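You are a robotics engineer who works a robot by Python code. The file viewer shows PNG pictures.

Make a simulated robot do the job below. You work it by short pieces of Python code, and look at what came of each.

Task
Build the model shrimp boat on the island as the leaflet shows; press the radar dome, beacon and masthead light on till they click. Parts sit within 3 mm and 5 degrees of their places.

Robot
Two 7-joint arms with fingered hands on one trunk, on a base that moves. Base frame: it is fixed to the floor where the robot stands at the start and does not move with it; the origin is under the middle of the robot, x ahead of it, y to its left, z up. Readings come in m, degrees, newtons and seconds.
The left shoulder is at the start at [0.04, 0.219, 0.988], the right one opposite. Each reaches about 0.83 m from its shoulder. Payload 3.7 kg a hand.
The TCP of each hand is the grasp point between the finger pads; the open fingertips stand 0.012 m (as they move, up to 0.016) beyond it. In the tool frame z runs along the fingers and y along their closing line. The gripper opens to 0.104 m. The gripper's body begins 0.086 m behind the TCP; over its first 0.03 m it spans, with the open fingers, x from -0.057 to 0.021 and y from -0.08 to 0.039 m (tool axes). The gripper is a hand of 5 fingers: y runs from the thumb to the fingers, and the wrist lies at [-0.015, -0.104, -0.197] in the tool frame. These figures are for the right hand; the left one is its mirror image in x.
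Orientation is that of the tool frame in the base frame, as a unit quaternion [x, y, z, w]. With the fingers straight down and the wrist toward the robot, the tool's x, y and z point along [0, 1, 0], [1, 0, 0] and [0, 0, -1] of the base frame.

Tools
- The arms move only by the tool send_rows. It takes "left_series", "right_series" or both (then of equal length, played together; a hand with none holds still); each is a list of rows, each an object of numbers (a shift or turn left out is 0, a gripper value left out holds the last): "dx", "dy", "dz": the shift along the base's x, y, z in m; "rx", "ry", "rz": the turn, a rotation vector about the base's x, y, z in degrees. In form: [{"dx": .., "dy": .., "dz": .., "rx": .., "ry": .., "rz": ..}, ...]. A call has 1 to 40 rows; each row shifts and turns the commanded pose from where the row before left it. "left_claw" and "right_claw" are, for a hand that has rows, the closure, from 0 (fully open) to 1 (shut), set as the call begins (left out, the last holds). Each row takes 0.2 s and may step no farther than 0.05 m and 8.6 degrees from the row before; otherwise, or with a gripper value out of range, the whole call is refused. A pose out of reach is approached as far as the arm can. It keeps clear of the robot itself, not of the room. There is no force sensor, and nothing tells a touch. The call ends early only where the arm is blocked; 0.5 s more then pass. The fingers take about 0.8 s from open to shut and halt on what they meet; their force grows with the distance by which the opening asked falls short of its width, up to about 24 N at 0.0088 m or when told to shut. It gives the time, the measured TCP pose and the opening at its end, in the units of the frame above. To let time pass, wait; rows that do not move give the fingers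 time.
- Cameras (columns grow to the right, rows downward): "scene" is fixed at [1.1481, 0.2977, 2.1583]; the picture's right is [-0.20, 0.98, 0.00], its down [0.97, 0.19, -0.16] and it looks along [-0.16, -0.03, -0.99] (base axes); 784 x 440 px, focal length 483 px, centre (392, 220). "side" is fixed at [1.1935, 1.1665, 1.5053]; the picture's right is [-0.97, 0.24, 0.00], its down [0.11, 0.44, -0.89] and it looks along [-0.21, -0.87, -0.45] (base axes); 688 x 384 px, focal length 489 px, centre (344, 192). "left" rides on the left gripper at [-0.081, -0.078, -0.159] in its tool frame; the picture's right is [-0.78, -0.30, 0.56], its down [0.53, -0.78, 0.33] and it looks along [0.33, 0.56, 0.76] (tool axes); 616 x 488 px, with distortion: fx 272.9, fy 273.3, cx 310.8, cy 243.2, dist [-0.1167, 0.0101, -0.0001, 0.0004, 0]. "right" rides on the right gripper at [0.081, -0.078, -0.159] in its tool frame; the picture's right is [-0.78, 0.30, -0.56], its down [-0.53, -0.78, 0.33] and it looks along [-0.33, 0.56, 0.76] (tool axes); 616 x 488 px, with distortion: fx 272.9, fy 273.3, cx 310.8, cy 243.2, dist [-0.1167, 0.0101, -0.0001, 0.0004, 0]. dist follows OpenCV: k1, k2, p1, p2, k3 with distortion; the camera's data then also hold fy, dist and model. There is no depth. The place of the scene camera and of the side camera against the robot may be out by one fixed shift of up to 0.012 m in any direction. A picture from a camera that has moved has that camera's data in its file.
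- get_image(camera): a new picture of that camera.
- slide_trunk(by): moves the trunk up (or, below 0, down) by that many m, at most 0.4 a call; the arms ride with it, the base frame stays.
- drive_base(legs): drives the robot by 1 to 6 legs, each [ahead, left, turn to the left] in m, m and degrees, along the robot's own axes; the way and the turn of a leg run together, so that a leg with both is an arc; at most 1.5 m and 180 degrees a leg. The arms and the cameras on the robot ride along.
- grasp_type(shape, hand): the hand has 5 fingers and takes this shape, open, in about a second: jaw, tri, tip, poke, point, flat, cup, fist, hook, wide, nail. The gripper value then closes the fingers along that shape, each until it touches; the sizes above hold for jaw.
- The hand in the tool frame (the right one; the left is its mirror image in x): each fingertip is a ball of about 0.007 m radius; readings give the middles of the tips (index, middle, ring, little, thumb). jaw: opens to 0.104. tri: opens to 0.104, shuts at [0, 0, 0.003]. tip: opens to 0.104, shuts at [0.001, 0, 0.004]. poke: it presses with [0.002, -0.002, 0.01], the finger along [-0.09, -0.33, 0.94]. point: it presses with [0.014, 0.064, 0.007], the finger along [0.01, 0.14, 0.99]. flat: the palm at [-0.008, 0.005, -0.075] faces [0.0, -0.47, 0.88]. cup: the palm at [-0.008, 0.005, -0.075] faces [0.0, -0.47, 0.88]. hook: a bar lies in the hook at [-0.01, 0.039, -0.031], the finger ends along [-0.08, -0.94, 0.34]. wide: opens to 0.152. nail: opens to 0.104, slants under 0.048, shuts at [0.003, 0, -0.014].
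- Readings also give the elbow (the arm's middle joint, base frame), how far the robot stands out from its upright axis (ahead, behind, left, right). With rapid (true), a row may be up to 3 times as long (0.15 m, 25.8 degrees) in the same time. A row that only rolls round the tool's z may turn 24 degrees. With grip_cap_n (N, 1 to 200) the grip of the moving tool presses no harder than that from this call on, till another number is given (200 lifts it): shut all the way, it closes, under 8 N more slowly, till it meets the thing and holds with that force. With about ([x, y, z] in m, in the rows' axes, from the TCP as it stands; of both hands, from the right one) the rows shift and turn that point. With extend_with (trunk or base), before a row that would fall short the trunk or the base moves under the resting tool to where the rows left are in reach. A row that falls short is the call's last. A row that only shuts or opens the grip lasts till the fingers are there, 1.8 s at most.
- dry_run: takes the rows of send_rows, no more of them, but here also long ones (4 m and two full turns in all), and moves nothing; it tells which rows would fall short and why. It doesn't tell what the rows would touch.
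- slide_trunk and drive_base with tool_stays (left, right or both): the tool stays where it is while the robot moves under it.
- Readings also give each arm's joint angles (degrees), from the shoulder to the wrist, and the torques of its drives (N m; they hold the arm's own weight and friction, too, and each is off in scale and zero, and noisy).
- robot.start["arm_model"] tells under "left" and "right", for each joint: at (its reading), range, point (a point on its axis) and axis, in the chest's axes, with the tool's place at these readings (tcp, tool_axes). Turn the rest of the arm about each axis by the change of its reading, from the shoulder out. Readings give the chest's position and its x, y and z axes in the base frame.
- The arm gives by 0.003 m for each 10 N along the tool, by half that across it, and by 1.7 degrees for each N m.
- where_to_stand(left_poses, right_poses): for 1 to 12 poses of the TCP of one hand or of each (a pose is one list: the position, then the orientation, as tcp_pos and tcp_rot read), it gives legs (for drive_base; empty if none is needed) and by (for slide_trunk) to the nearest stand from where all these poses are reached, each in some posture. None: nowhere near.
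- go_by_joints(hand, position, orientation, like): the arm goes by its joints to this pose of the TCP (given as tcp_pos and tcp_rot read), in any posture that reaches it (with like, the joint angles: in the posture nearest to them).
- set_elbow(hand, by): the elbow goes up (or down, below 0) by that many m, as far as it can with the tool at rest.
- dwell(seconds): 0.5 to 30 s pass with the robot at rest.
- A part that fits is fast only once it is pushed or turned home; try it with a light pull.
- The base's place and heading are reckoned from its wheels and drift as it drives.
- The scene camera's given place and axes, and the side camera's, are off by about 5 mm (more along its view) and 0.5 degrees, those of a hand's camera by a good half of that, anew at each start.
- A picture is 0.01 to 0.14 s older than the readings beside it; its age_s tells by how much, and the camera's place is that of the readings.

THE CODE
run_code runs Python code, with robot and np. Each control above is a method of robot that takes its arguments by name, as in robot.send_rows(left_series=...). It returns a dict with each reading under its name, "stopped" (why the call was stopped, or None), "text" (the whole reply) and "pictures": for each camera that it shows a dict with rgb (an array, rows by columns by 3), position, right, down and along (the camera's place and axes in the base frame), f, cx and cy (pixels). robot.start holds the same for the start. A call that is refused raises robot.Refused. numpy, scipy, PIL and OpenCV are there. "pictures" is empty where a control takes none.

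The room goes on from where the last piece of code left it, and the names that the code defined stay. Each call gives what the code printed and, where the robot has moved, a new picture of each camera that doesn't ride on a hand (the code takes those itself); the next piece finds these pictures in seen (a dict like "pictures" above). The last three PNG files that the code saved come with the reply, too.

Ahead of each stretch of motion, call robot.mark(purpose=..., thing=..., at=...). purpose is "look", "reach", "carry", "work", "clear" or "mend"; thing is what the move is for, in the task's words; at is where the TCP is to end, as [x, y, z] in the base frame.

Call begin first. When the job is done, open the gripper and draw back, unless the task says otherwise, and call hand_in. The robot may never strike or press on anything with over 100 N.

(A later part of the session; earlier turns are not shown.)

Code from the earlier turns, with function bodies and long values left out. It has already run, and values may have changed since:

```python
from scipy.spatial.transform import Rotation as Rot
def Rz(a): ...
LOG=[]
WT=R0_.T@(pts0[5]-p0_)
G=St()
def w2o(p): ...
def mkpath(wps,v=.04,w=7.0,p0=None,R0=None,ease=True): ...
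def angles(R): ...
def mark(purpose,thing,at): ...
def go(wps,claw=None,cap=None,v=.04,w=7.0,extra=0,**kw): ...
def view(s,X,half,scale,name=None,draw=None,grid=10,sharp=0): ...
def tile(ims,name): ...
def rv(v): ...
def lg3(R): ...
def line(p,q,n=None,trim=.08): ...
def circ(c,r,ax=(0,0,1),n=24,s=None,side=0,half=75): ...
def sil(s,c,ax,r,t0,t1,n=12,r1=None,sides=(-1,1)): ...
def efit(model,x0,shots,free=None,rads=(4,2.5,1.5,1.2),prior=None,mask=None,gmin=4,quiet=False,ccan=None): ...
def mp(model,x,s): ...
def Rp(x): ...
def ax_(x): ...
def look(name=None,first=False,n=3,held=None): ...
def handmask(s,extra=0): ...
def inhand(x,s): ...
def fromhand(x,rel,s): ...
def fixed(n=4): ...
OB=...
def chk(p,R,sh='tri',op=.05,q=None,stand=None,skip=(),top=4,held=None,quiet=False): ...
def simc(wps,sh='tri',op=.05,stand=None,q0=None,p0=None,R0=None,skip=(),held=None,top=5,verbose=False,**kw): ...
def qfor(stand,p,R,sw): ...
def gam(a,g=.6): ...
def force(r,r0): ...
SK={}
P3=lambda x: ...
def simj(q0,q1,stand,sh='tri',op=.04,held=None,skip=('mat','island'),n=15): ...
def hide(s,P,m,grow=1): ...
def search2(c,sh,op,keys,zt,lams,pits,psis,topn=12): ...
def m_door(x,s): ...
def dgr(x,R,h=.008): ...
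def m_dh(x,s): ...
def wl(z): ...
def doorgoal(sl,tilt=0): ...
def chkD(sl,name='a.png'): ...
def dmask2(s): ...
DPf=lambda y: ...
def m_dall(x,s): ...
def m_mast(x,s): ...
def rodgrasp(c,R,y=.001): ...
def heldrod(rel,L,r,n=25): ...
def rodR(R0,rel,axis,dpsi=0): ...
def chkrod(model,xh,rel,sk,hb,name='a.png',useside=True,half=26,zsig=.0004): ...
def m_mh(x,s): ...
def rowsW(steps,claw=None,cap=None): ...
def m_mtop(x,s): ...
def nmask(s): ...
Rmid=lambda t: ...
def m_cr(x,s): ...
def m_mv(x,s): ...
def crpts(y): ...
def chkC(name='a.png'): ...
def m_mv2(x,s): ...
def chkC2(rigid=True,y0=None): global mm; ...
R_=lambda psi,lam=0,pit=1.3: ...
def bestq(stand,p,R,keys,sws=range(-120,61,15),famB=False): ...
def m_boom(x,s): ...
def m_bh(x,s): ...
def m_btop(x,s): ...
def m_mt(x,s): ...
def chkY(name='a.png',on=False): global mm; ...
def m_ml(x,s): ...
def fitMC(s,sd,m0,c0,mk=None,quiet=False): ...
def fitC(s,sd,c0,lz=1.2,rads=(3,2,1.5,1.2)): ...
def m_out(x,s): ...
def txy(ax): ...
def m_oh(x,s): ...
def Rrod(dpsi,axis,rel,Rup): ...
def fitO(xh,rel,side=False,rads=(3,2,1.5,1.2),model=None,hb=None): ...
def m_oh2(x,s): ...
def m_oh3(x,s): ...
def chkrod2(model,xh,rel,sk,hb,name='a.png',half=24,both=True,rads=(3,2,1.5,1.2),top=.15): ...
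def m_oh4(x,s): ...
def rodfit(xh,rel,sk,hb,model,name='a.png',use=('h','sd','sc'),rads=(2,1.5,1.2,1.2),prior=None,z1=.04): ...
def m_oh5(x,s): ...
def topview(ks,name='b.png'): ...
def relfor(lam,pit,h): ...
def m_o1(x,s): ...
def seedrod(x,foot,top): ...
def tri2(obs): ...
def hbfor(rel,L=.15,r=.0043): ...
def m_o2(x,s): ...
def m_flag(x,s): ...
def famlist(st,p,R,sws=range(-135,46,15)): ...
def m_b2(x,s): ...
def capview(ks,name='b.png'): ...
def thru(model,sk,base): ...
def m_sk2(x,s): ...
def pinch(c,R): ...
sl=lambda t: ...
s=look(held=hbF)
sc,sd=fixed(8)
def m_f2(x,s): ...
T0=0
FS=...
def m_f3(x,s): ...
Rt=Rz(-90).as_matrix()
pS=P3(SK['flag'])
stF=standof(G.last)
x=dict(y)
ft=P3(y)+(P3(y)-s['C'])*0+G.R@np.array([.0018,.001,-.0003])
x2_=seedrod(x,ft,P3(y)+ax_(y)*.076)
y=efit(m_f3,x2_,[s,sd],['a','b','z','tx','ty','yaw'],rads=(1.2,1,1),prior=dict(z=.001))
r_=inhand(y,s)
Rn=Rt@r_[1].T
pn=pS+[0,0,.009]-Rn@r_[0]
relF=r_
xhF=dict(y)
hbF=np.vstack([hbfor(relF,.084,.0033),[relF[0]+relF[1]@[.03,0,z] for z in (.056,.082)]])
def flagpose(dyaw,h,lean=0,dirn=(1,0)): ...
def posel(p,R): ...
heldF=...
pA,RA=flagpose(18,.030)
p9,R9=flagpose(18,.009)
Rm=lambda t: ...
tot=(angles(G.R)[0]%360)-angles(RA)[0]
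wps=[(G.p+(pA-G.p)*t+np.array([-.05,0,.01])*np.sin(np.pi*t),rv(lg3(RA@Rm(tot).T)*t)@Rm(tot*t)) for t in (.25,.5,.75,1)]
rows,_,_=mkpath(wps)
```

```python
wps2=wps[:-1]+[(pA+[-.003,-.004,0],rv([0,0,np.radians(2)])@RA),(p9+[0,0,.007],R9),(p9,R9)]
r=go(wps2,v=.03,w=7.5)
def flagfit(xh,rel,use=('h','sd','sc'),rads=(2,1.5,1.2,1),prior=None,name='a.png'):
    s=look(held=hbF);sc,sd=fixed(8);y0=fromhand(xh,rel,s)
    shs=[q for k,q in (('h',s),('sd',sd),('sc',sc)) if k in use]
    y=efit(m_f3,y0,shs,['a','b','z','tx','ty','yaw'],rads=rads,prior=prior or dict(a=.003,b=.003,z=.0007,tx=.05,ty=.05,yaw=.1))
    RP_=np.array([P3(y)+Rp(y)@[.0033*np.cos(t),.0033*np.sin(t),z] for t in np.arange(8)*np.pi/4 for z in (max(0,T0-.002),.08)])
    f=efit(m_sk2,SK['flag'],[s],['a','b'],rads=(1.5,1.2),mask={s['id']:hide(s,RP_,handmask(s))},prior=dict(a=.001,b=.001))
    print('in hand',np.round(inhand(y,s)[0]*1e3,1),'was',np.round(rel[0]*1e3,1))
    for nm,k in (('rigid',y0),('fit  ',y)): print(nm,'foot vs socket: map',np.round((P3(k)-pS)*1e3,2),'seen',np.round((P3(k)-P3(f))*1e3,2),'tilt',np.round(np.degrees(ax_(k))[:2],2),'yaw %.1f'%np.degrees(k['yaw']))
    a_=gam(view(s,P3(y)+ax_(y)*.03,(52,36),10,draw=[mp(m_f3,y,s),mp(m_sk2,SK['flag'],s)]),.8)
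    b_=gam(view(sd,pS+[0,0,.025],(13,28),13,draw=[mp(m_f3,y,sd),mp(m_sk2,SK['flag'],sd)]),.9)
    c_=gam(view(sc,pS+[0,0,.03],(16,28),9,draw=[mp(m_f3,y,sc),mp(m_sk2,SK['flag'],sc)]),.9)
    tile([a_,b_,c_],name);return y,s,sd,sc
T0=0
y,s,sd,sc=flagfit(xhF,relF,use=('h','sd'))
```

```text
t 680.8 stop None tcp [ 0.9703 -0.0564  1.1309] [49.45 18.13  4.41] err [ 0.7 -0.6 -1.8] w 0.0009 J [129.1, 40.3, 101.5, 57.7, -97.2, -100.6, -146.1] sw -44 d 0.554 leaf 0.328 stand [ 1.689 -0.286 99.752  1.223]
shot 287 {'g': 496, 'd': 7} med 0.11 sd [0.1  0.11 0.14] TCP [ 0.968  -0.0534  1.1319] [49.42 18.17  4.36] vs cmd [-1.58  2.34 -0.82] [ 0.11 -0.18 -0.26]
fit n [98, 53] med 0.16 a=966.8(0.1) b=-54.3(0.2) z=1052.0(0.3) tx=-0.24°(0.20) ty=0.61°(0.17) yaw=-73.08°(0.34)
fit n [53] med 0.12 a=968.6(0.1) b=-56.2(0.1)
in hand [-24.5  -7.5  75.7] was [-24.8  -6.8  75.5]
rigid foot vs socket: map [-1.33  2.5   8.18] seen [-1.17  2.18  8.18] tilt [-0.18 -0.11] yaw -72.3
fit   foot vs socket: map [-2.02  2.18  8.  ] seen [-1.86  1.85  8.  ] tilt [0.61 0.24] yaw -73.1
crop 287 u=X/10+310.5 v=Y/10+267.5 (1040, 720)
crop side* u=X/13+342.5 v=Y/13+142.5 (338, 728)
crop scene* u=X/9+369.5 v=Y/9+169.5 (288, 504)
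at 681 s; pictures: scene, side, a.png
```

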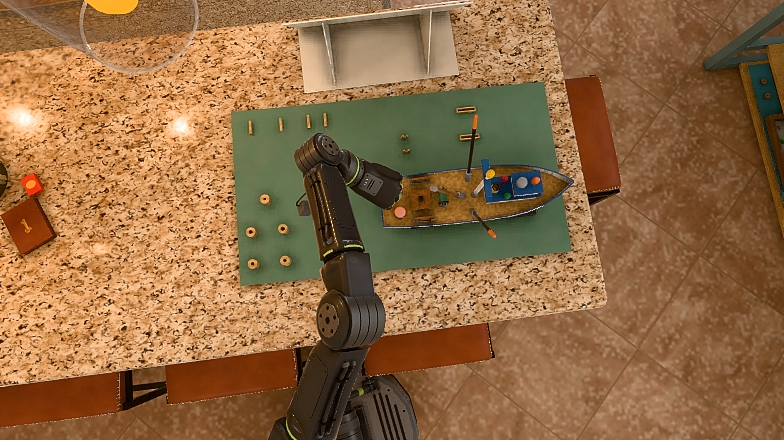

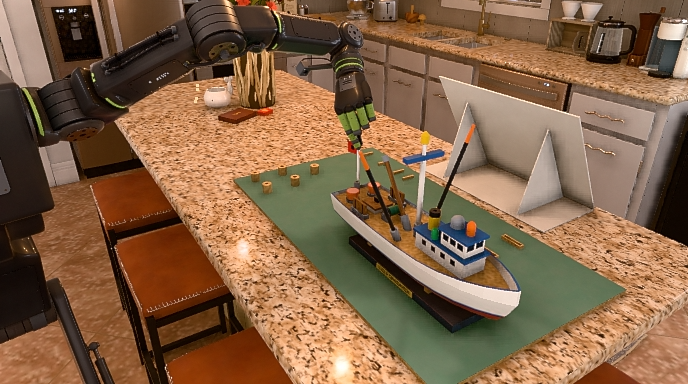

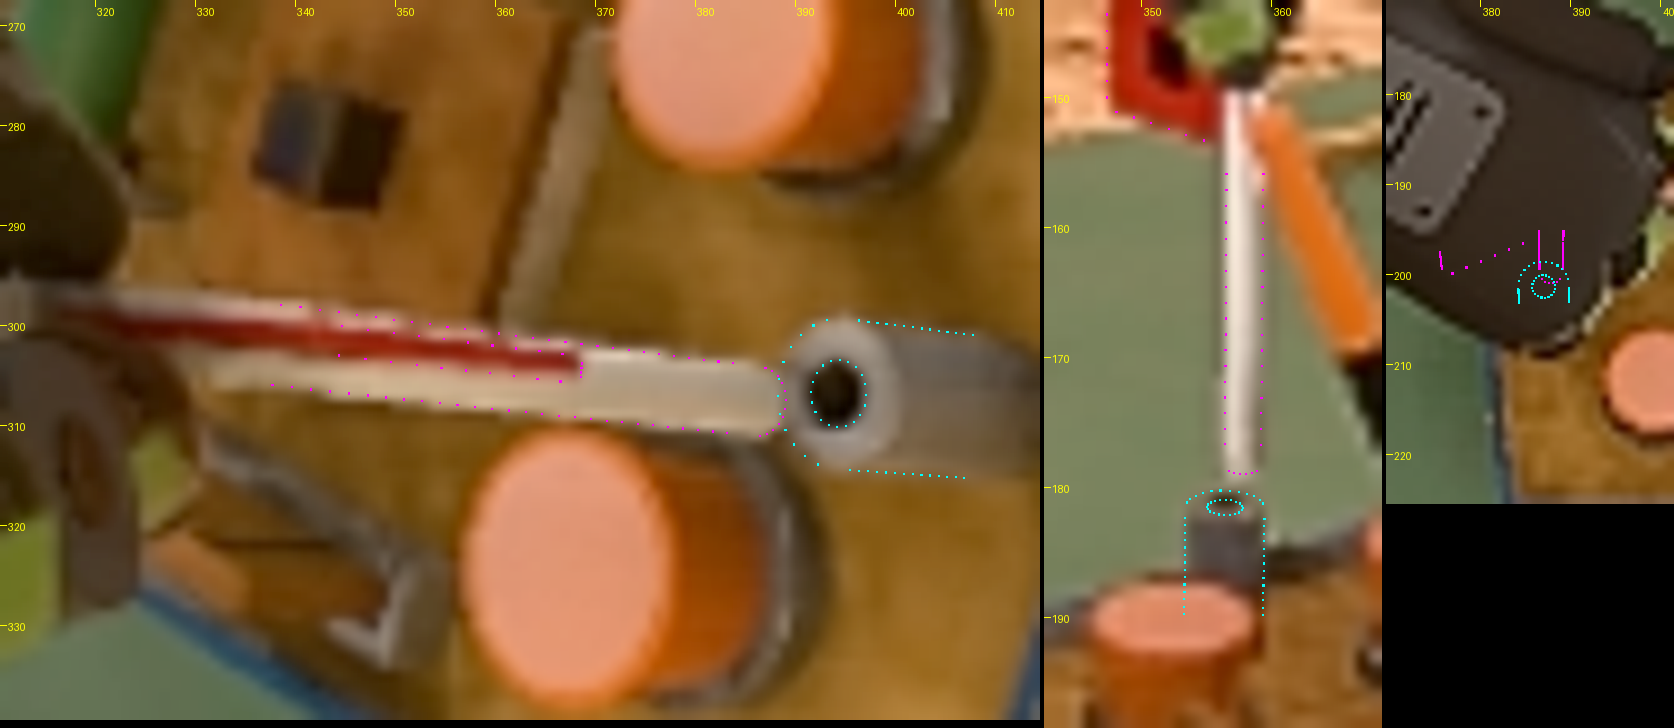

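```python
relF=inhand(y,s);xhF=dict(y)
d=np.array([.0016,-.0016,-.0057])
r=rowsW([d*.4,d*.35,d*.25])
y,s,sd,sc=flagfit(xhF,relF,use=('h','sd'),rads=(1.2,1),prior=dict(a=.002,b=.002,z=.0004,tx=.02,ty=.02,yaw=.05))
tile([gam(view(s,pS,(20,18),20),.9),gam(view(sd,pS+[0,0,.005],(10,12),30),.9)],'b.png')
```

```text
t 681.7 stop None tcp [ 0.9711 -0.0559  1.1249] [49.58 18.15  4.54] err [ 1.5 -0.8 -1.3] w 0.0011 J [129.6, 40.2, 102.6, 59.1, -98.3, -99.5, -147.0] sw -42 d 0.550 leaf 0.327 stand [ 1.688 -0.285 99.789  1.223]
shot 288 {'g': 445, 'd': 8} med 0.10 sd [0.11 0.1  0.13] TCP [ 0.9704 -0.0545  1.1264] [49.56 18.19  4.43] vs cmd [0.85 0.56 0.18] [ 0.06 -0.03  0.14]
fit n [63, 53] med 0.15 a=969.3(0.1) b=-58.1(0.3) z=1046.6(0.3) tx=-1.87°(0.25) ty=0.98°(0.26) yaw=-73.50°(0.56)
fit n [29] med 0.22 a=968.8(0.2) b=-56.9(0.4)
in hand [-26.1  -9.7  74.8] was [-24.5  -7.5  75.7]
rigid foot vs socket: map [0.48 1.22 2.48] seen [0.51 1.56 2.48] tilt [0.58 0.18] yaw -72.9
fit   foot vs socket: map [ 0.46 -1.62  2.68] seen [ 0.5  -1.28  2.68] tilt [0.98 1.87] yaw -73.5
crop 288 u=X/10+311.5 v=Y/10+268.5 (1040, 720)
crop side* u=X/13+342.5 v=Y/13+142.5 (338, 728)
crop scene* u=X/9+369.5 v=Y/9+169.5 (288, 504)
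crop 288 u=X/20+367.5 v=Y/20+289.5 (800, 720)
crop side* u=X/30+345.5 v=Y/30+166.5 (600, 720)
at 682 s; pictures: scene, side, a.png, b.png
```

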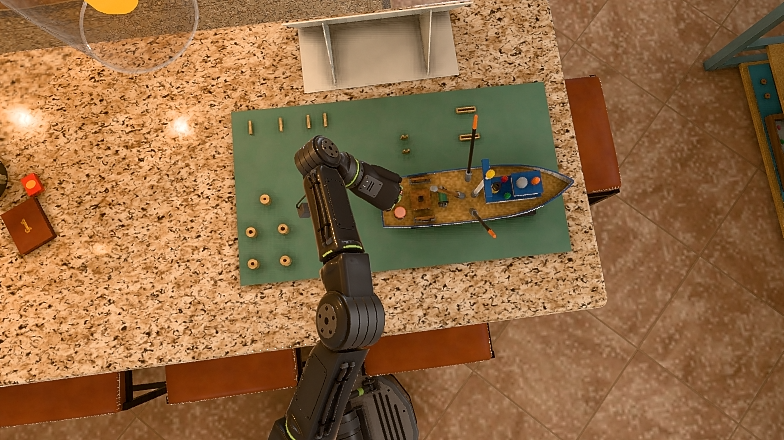

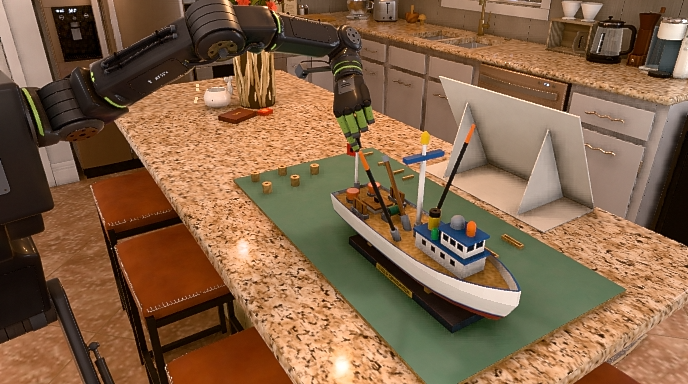

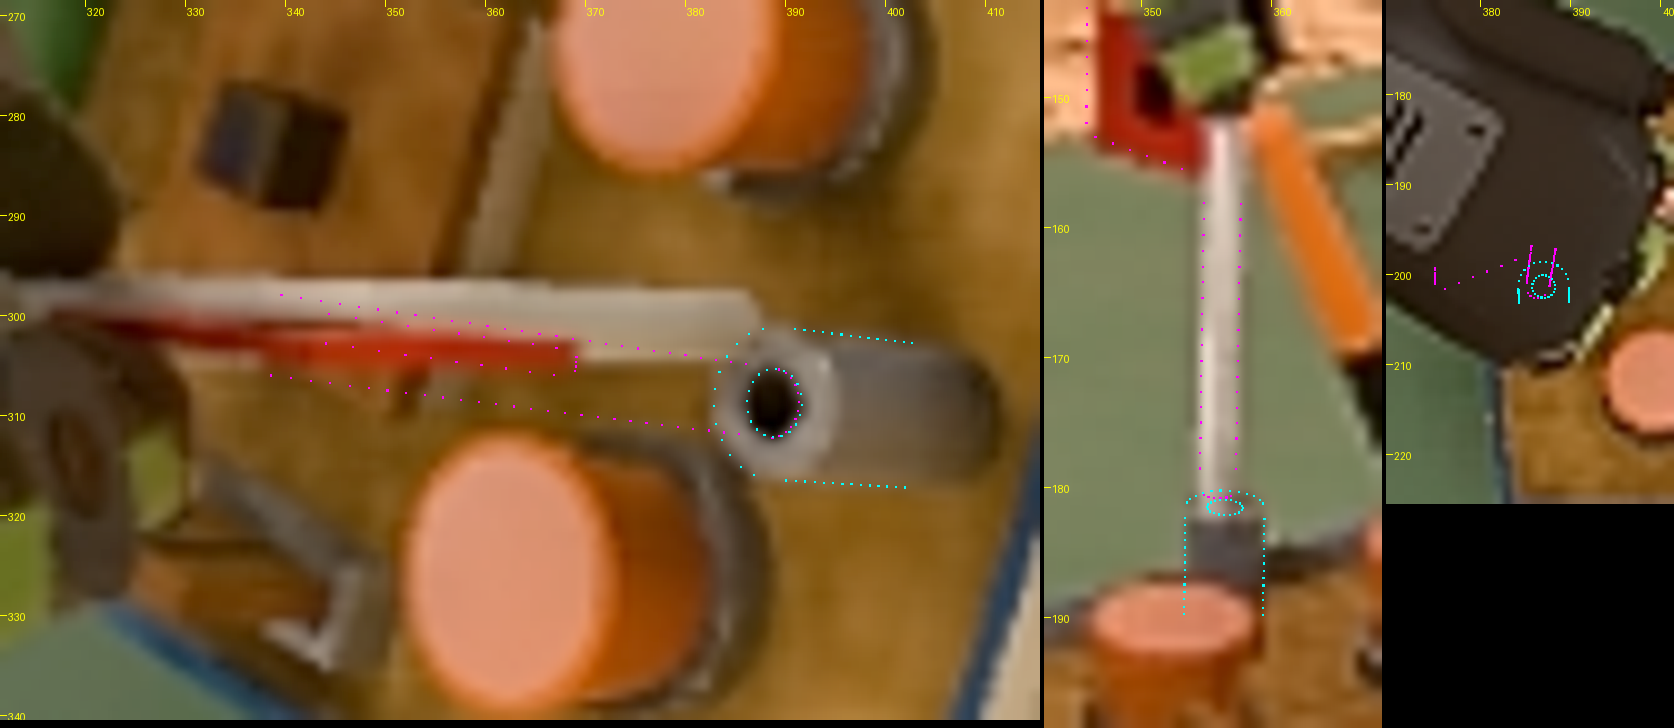

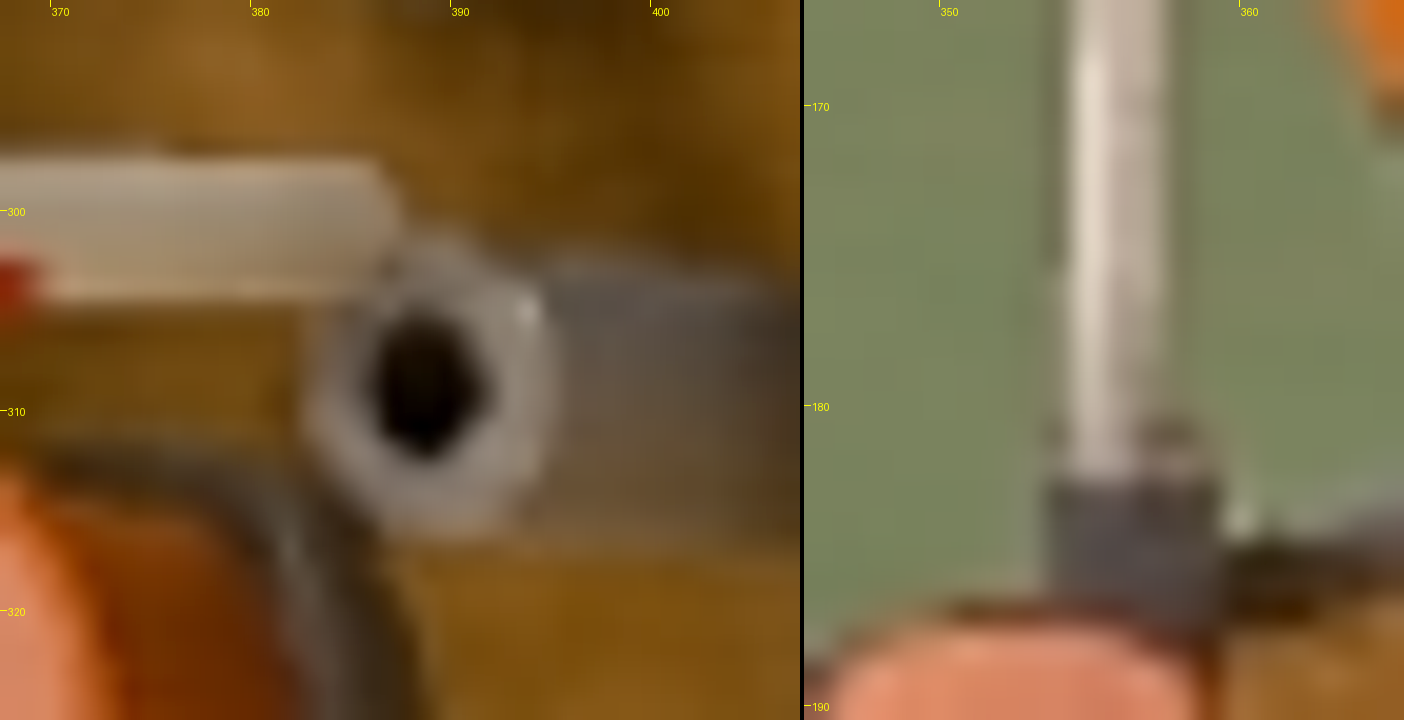

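```python
y0=fromhand(xhF,relF,s);print(G.last['left_fingertips'])
ft=tri2([(s,(384.6,301.0)),(sd,(355.6,181.6))]);print(ft-pS)
x=seedrod(y0,ft,P3(y0)+ax_(y0)*.076);x['yaw']=np.radians(-78)
def m_f4(x,s):
    M=Rp(x);ax=M[:,2];u=M[:,0];n=M[:,1];c=P3(x);L=x['L'];z0,z1,w=L-x['d1']-x['h'],L-x['d1'],x['w'];t=x['t']/2
    P=lambda a,z,k:c+u*a+ax*z+n*k*t
    if 'dist' in s:
        return sil(s,c,ax,x['r'],T0+.004,.066,28,sides=(FS,))+sil(s,c,ax,x['r'],T0+.003,.02,10,sides=(-FS,))+[circ(c+ax*L,x['r'],ax,12,s,-1,50)]+([circ(c,x['r'],ax,24,s,1,80)] if T0<=0 else [])+[line(P(w,z0+.002,-1),P(w,z1-.002,-1),10,0),line(P(w,z0+.002,1),P(w,z1-.002,1),10,0),line(P(w,z0,-.5),P(w,z0,.5),4,0)]
    return m_f3(x,s)
for yw in (-76,-79,-82):
    x['yaw']=np.radians(yw);y=efit(m_f4,x,[s,sd],['a','b','z','tx','ty','yaw'],rads=(1.5,1.2,1),prior=dict(z=.001));print(np.round((P3(y)-pS)*1e3,1))
r_=inhand(y,s);print(r_[0],r_[1][:,2],r_[0]+r_[1][:,2]*.076,r_[1][:,0])
tile([gam(view(s,P3(y)+ax_(y)*.04,(52,26),11,draw=[mp(m_f4,y,s),mp(m_sk2,SK['flag'],s)]),.8),gam(view(sd,pS+[0,0,.035],(13,28),13,draw=[mp(m_f3,y,sd)]),.9)],'a.png')
print([ (k['left_joint angles'],k['left_gripper_width']) for k in LOG[-2:]])
```

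```text
[[-0.001, 0.0071, 0.0032], [0.0088, -0.0034, -0.0557], [0.0245, -0.0056, -0.0622], [0.0366, -0.0072, -0.0676], [-0.0002, -0.0101, 0.0031]]
[0.0053 0.0046 0.003 ]
fit n [78, 55] med 0.11 a=974.1(0.1) b=-51.9(0.2) z=1046.3(0.2) tx=2.55°(0.19) ty=-3.11°(0.15) yaw=-74.74°(0.27)
[5.3 4.6 2.4]
fit n [73, 55] med 0.10 a=974.1(0.1) b=-51.9(0.2) z=1046.5(0.2) tx=2.79°(0.26) ty=-3.06°(0.15) yaw=-78.32°(0.29)
[5.3 4.6 2.5]
fit n [66, 55] med 0.12 a=974.1(0.1) b=-51.9(0.2) z=1046.4(0.3) tx=3.02°(0.26) ty=-3.00°(0.14) yaw=-80.89°(0.33)
[5.3 4.7 2.5]
[-0.026  -0.0018  0.0757] [ 0.3174  0.0033 -0.9483] [-0.0019 -0.0015  0.0036] [-0.7211 -0.6486 -0.2436]
crop 288 u=X/11+301.5 v=Y/11+273.5 (1144, 572)
crop side* u=X/13+342.5 v=Y/13+137.5 (338, 728)
[([129.1, 40.3, 101.5, 57.7, -97.2, -100.6, -146.1], 0.0009), ([129.6, 40.2, 102.6, 59.1, -98.3, -99.5, -147.0], 0.0011)]
at 682 s; pictures: a.png
```

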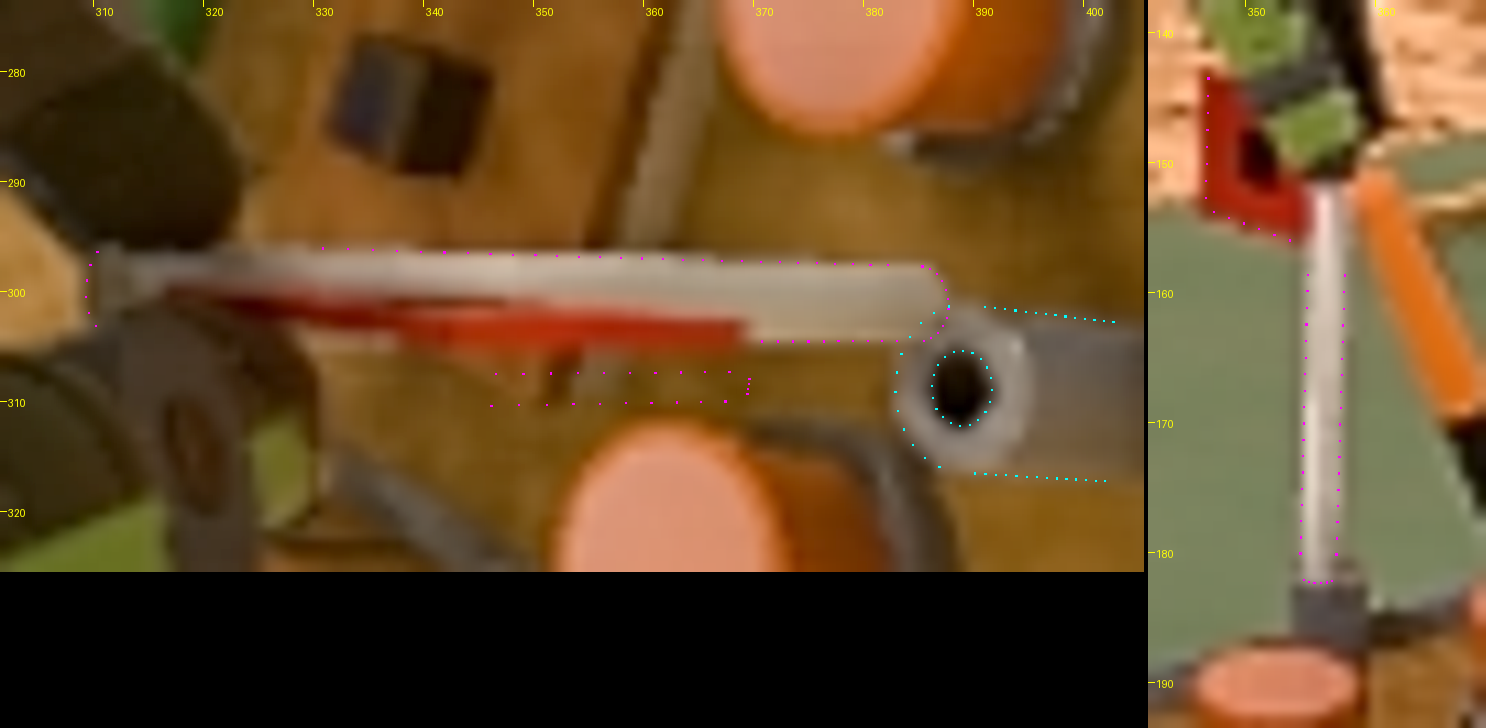

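```python
x['yaw']=np.radians(-75);y=efit(m_f4,x,[s,sd],['a','b','z','tx','ty','yaw'],rads=(1.5,1.2,1),prior=dict(z=.001))
relF=inhand(y,s);xhF=dict(y);hbF=np.vstack([hbfor(relF,.084,.0033),[relF[0]+relF[1]@[.03,0,z] for z in (.056,.082)]])
p4,R4=flagpose(14,.0045);print(angles(R4),p4-G.p,famlist(stF,p4,R4,range(-45,-10,10)))
r=go([(p4,R4)],v=.002,w=1.2)
def flagfit(xh,rel,use=('h','sd'),rads=(2,1.5,1.2,1),prior=None,name='a.png',model=None):
    model=model or m_f4
    s=look(held=hbF);sc,sd=fixed(8);y0=fromhand(xh,rel,s)
    shs=[q for k,q in (('h',s),('sd',sd),('sc',sc)) if k in use]
    y=efit(model,y0,shs,['a','b','z','tx','ty','yaw'],rads=rads,prior=prior or dict(a=.003,b=.003,z=.0007,tx=.05,ty=.05,yaw=.1))
    RP_=np.array([P3(y)+Rp(y)@[.0033*np.cos(t),.0033*np.sin(t),z] for t in np.arange(8)*np.pi/4 for z in (max(0,T0-.002),.08)])
    f=efit(m_sk2,SK['flag'],[s],['a','b'],rads=(1.5,1.2),mask={s['id']:hide(s,RP_,handmask(s))},prior=dict(a=.001,b=.001))
    print('in hand',np.round(inhand(y,s)[0]*1e3,1),'was',np.round(rel[0]*1e3,1),G.last['left_fingertips'][::4])
    for nm,k in (('rigid',y0),('fit  ',y)): print(nm,'foot vs socket: map',np.round((P3(k)-pS)*1e3,2),'seen',np.round((P3(k)-P3(f))*1e3,2),'tilt',np.round(np.degrees(ax_(k))[:2],2),'yaw %.1f'%np.degrees(k['yaw']))
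    a_=gam(view(s,P3(y)+ax_(y)*.036,(52,30),12,draw=[mp(model,y,s),mp(m_sk2,SK['flag'],s)]),.8)
    b_=gam(view(sd,pS+[0,0,.025],(13,28),13,draw=[mp(model,y,sd),mp(m_sk2,SK['flag'],sd)]),.9)
    tile([a_,b_],name);return y,s,sd,sc
y,s,sd,sc=flagfit(xhF,relF,rads=(1.5,1.2,1))
```

```text
fit n [78, 55] med 0.11 a=974.1(0.1) b=-51.9(0.2) z=1046.3(0.2) tx=2.55°(0.19) ty=-3.11°(0.15) yaw=-74.74°(0.27)
[48.27 18.9   0.47] [-0.0009 -0.0011  0.0023] [(-45, 17, array([ 127.,   39.,  102.,   59.,  -98.,  -98., -149.]), 0.551), (-35, 22, array([ 133.,   40.,  107.,   59., -107.,  -93., -148.]), 0.551), (-25, 26, array([ 139.,   42.,  112.,   59., -115.,  -88., -146.]), 0.551), (-15, 25, array([ 145.,   44.,  117.,   59., -124.,  -84., -143.]), 0.551)]
t 682.9 stop None tcp [ 0.9712 -0.0571  1.1282] [48.21 18.99  0.45] err [ 1.8 -1.5 -0.4] w 0.0011 J [128.9, 37.9, 101.1, 60.5, -99.2, -98.4, -149.4] sw -44 d 0.547 leaf 0.337 stand [ 1.688 -0.285 99.791  1.223]
shot 289 {'g': 449, 'd': 0} med 0.09 sd [0.12 0.12 0.15] TCP [ 0.9692 -0.0562  1.1284] [48.14 18.91  0.46] vs cmd [-0.27 -0.66 -0.27] [ 0.    0.02 -0.13]
fit n [77, 56] med 0.13 a=968.5(0.1) b=-57.1(0.2) z=1048.2(0.2) tx=0.07°(0.14) ty=-0.06°(0.14) yaw=-75.76°(0.28)
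fit n [39] med 0.11 a=968.8(0.1) b=-56.6(0.2)
in hand [-26.   -1.8  75.8] was [-26.1  -1.8  75.8] [[-0.001, 0.0071, 0.0032], [-0.0002, -0.0101, 0.0031]]
rigid foot vs socket: map [-0.29 -0.65  4.23] seen [-0.27 -0.62  4.23] tilt [ 0.02 -0.  ] yaw -76.1
fit   foot vs socket: map [-0.27 -0.6   4.26] seen [-0.25 -0.56  4.26] tilt [-0.06 -0.07] yaw -75.8
crop 289 u=X/12+304.5 v=Y/12+269.5 (1248, 720)
crop side* u=X/13+342.5 v=Y/13+142.5 (338, 728)
at 683 s; pictures: scene, side, a.png
```

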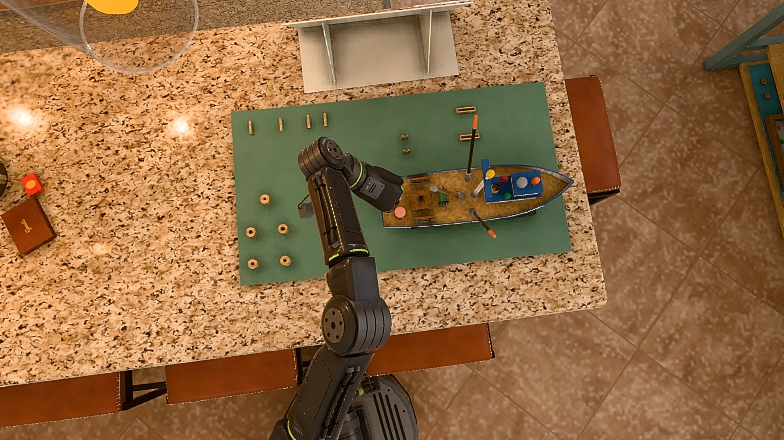

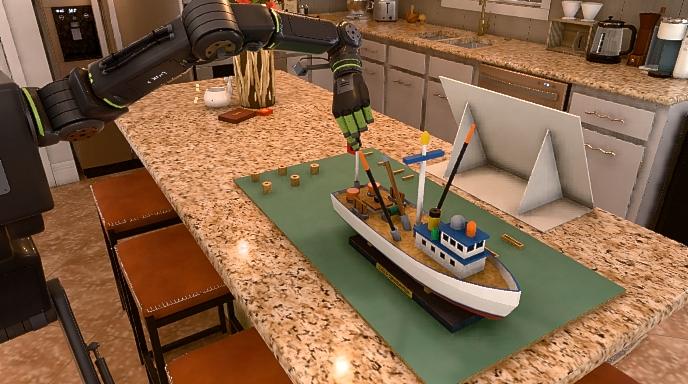

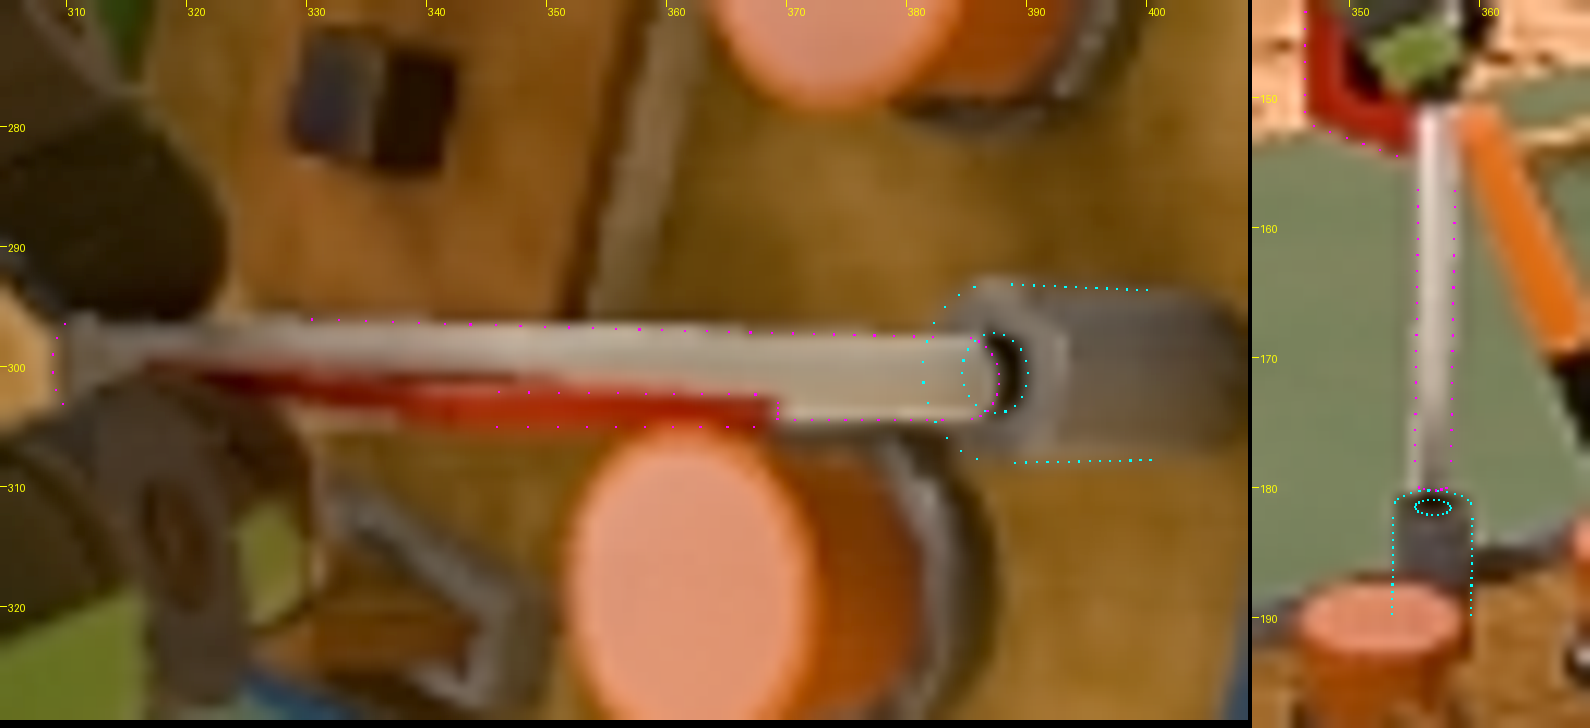

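```python
relF=inhand(y,s);xhF=dict(y)
d=np.array([.0001,.0003,-.0027])
r=rowsW([d/3]*3)
y,s,sd,sc=flagfit(xhF,relF,rads=(1.2,1),prior=dict(a=.002,b=.002,z=.0003,tx=.02,ty=.02,yaw=.05))
```

```text
t 683.8 stop None tcp [ 0.9697 -0.0568  1.1255] [48.22 18.99  0.45] err [ 0.4 -0.8 -0.2] w 0.0011 J [128.7, 38.0, 101.3, 60.6, -99.0, -98.3, -149.6] sw -44 d 0.547 leaf 0.336 stand [ 1.688 -0.285 99.804  1.223]
shot 290 {'g': 439, 'd': 4} med 0.09 sd [0.11 0.1  0.13] TCP [ 0.9693 -0.0557  1.1262] [48.14 18.9   0.41] vs cmd [-0.03  0.22  0.55] [-0.05  0.03 -0.  ]
fit n [76, 56] med 0.10 a=968.5(0.1) b=-56.4(0.2) z=1046.0(0.2) tx=0.18°(0.14) ty=0.03°(0.14) yaw=-75.80°(0.27)
fit n [32] med 0.10 a=968.7(0.2) b=-56.2(0.5)
in hand [-25.8  -1.7  75.9] was [-26.   -1.8  75.8] [[-0.001, 0.0071, 0.0032], [-0.0002, -0.0101, 0.0031]]
rigid foot vs socket: map [-0.24 -0.15  2.11] seen [-0.16 -0.45  2.11] tilt [-0.03 -0.02] yaw -75.8
fit   foot vs socket: map [-0.34  0.08  2.09] seen [-0.25 -0.22  2.09] tilt [ 0.03 -0.18] yaw -75.8
crop 290 u=X/12+304.5 v=Y/12+269.5 (1248, 720)
crop side* u=X/13+342.5 v=Y/13+142.5 (338, 728)
at 684 s; pictures: scene, side, a.png
```

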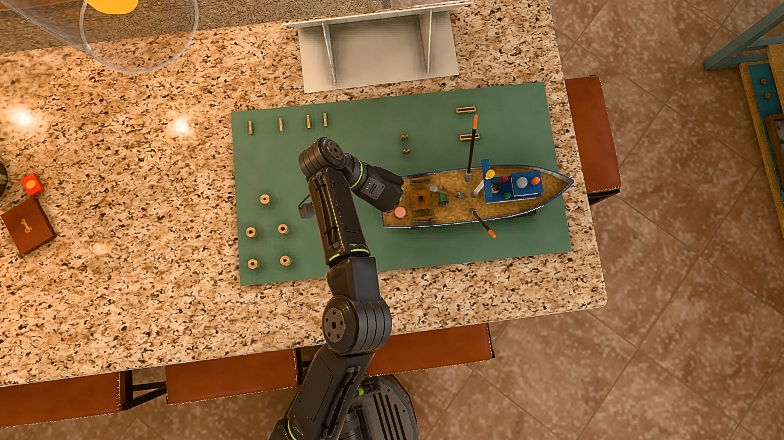

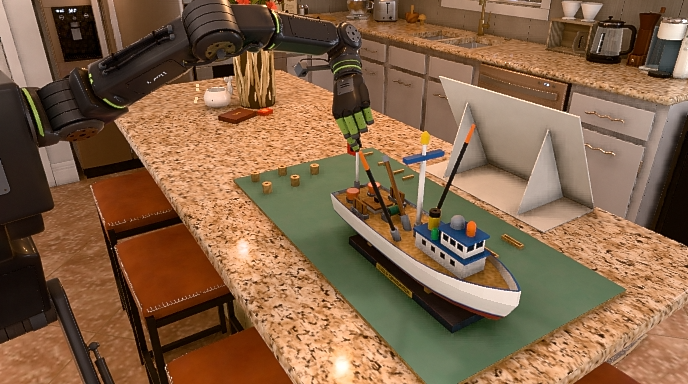

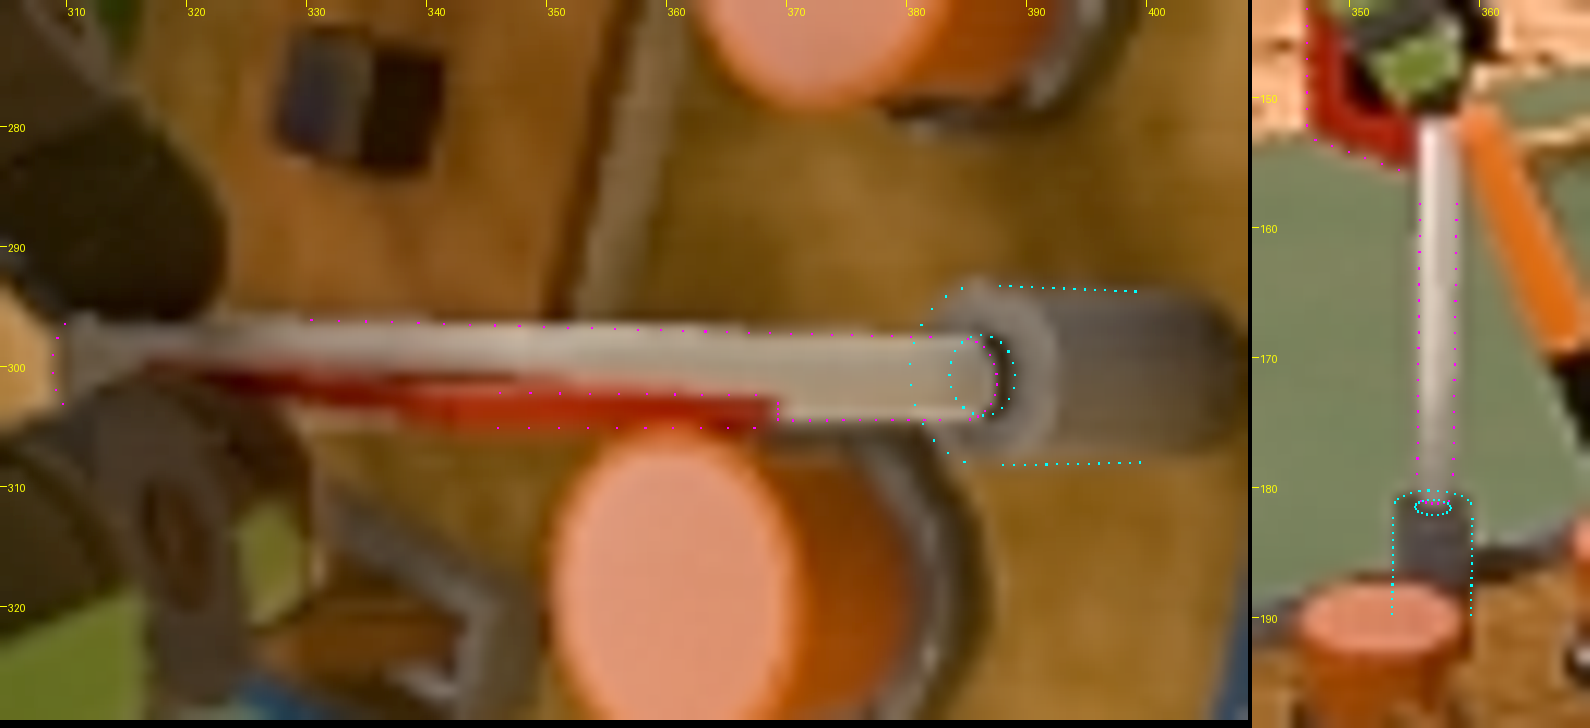

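```python
r0=G.last
r=rowsW([[.00025,.00005,-.0006]]+[[0,0,-.0008]]*7);print(force(r,r0))
T0=.006
y,s,sd,sc=flagfit(xhF,relF,rads=(2,1.5,1.2,1),prior=dict(a=.002,b=.002,z=.002,tx=.03,ty=.03,yaw=.05))
```

```text
t 685.8 stop None tcp [ 0.9698 -0.0573  1.1198] [48.22 18.99  0.45] err [ 0.2 -1.6 -0.2] w 0.0012 J [128.0, 38.0, 101.8, 61.1, -98.8, -97.9, -150.2] sw -45 d 0.546 leaf 0.334 stand [ 1.688 -0.284 99.807  1.223]
(array([-1.4,  0.2, -0.8]), np.float64(-0.6))
shot 291 {'g': 465, 'd': 0} med 0.10 sd [0.11 0.11 0.14] TCP [ 0.9697 -0.0555  1.1201] [48.14 18.89  0.42] vs cmd [0.12 0.13 0.13] [-0.   -0.02  0.  ]
fit n [63, 50] med 0.10 a=968.6(0.2) b=-56.5(0.5) z=1040.1(0.3) tx=-0.25°(0.49) ty=0.30°(0.22) yaw=-75.78°(0.26)
fit n [34] med 0.21 a=968.5(0.2) b=-57.0(0.5)
in hand [-25.8  -2.   75.8] was [-26.   -1.8  75.8] [[-0.001, 0.0071, 0.0032], [-0.0002, -0.0101, 0.0031]]
rigid foot vs socket: map [ 0.15  0.03 -3.97] seen [ 0.46  0.51 -3.97] tilt [-0.04 -0.02] yaw -75.8
fit   foot vs socket: map [-0.16 -0.02 -3.88] seen [ 0.16  0.47 -3.88] tilt [0.3  0.25] yaw -75.8
crop 291 u=X/12+304.5 v=Y/12+269.5 (1248, 720)
crop side* u=X/13+342.5 v=Y/13+142.5 (338, 728)
at 686 s; pictures: scene, side, a.png
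```

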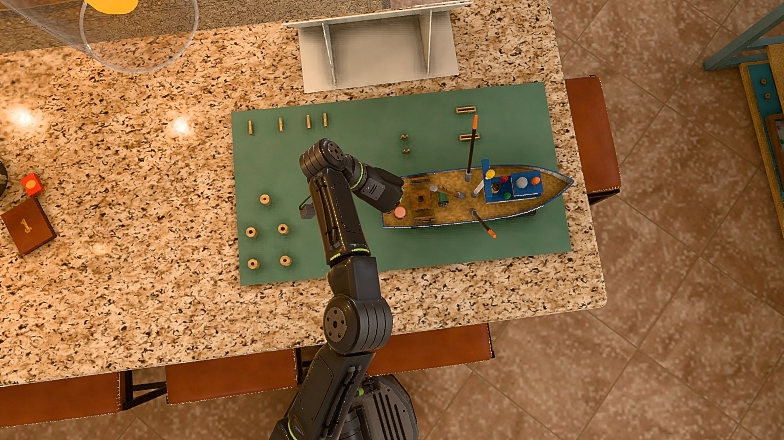

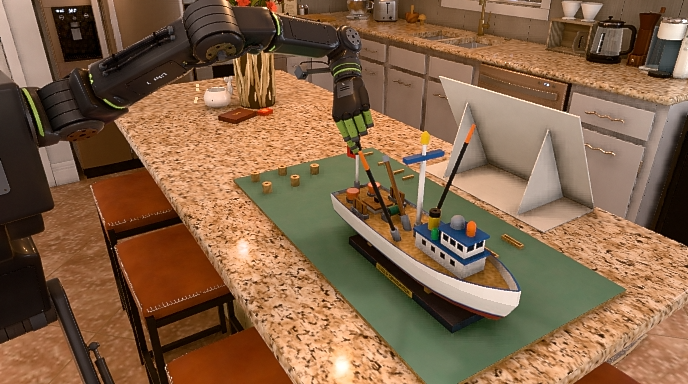

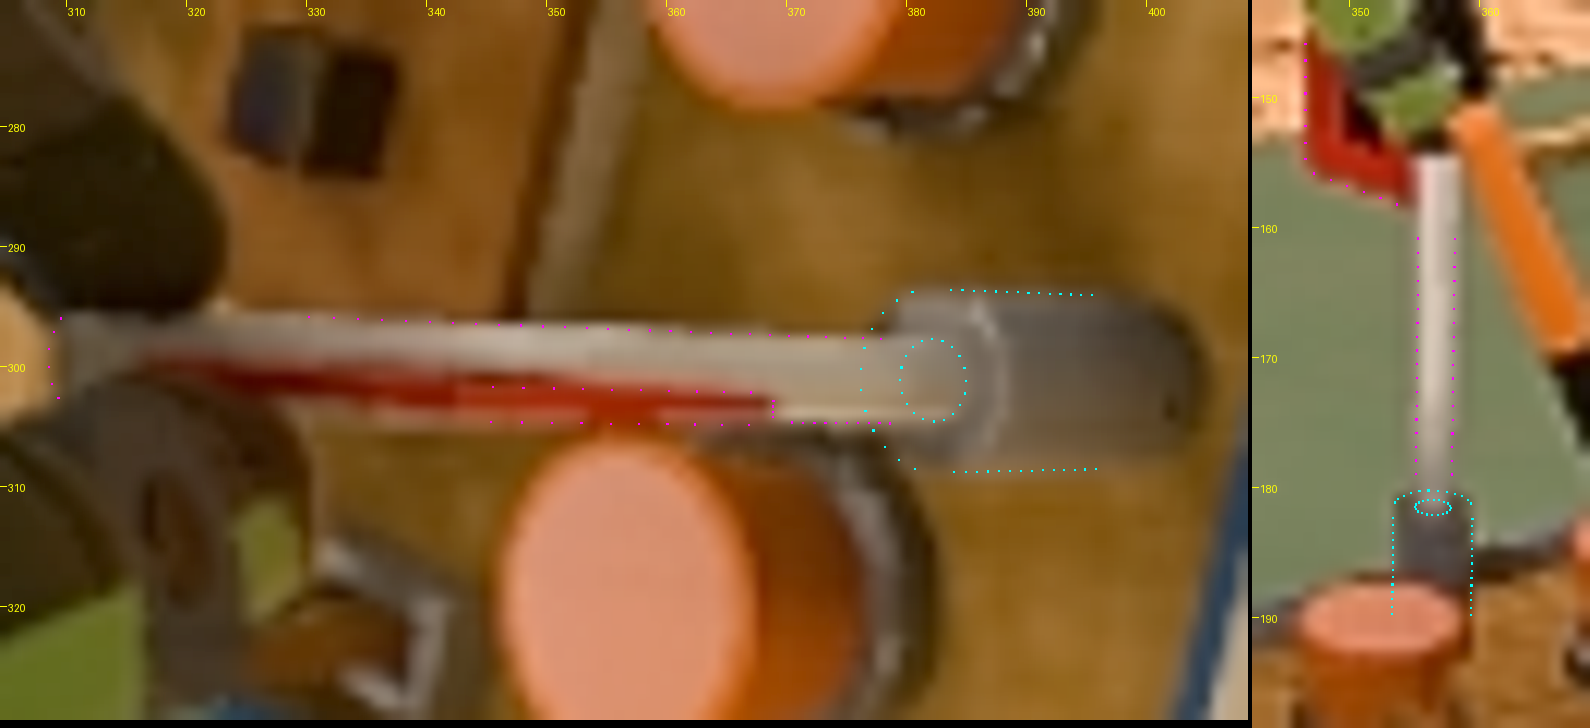

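```python
relF=inhand(y,s);xhF=dict(y)
ft=P3(fromhand(xhF,relF,s))
def turned(da,dz,lean=0):
    K=Rz(da).as_matrix();p=ft+K@(G.p-ft)+[0,0,dz];return p,K@G.R
wps=[turned(-7.1,-.005),turned(-14.2,-.011),turned(-14.2,-.0145)]
simc(wps,'tip',.001,skip=('mat','island'),v=.002,w=2)
rows,_,_=mkpath(wps,v=.002,w=2);t=robot.dry_run(left_series=rows)['text'];print(t[:300])
if 'every row is in reach' in t:
    r0=G.last;mark('work','flag',turned(-14.2,-.018)[0])
    r=go(wps,v=.002,w=2);print(force(r,r0))
    T0=.02
    y,s,sd,sc=flagfit(xhF,relF,rads=(2,1.5,1.2,1),prior=dict(a=.002,b=.002,z=.002,tx=.03,ty=.03,yaw=.05))
```

```text
rows 10 margin [43. 62. 41. 45. 62. 10. 17.] dmax 0.576 end q [ 123.   45.  106.   47. -102. -105. -155.] sw -44 | fs/index@9 51.0 bkS/index@9 55.3 bkP/thumb@9 57.7 boomcap/ring@9 60.1 boom/little@9 61.4
every row is in reach
left fingertips at the last pose, as now bent (base frame): [[0.914, 0.223, 1.101], [0.915, 0.208, 1.16], [0.903, 0.214, 1.172], [0.895, 0.219, 1.181], [0.902, 0.21, 1.102]]
t 688.3 stop None tcp [ 0.9704 -0.0559  1.1049] [33.95 18.88  0.42] err [ 0.5 -0.  -0.7] w 0.0012 J [123.7, 44.2, 105.2, 48.9, -101.9, -105.2, -156.2] sw -45 d 0.572 leaf 0.304 stand [ 1.688 -0.284 99.806  1.223]
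(array([ 1.4,  0.2, -0.6]), np.float64(-0.3))
shot 292 {'g': 605, 'd': 4} med 0.10 sd [0.08 0.09 0.09] TCP [ 0.9698 -0.055   1.1059] [33.94 18.92  0.42] vs cmd [-0.07  0.81  0.23] [ 0.03  0.02 -0.  ]
fit n [65, 48] med 0.13 a=968.6(0.2) b=-56.0(0.7) z=1025.3(0.6) tx=-0.68°(0.81) ty=0.37°(0.24) yaw=-90.28°(0.29)
fit n [34] med 0.24 a=968.6(0.1) b=-56.7(0.5)
in hand [-26.2  -2.1  76.1] was [-25.8  -2.   75.8] [[-0.001, 0.0071, 0.0032], [-0.0002, -0.0101, 0.0031]]
rigid foot vs socket: map [ -0.25   0.82 -18.15] seen [ -0.06   1.   -18.15] tilt [0.37 0.14] yaw -90.0
fit   foot vs socket: map [ -0.19   0.54 -18.62] seen [  0.01   0.72 -18.62] tilt [0.37 0.68] yaw -90.3
crop 292 u=X/12+305.5 v=Y/12+269.5 (1248, 720)
crop side* u=X/13+342.5 v=Y/13+142.5 (338, 728)
at 688 s; pictures: scene, side, a.png
```

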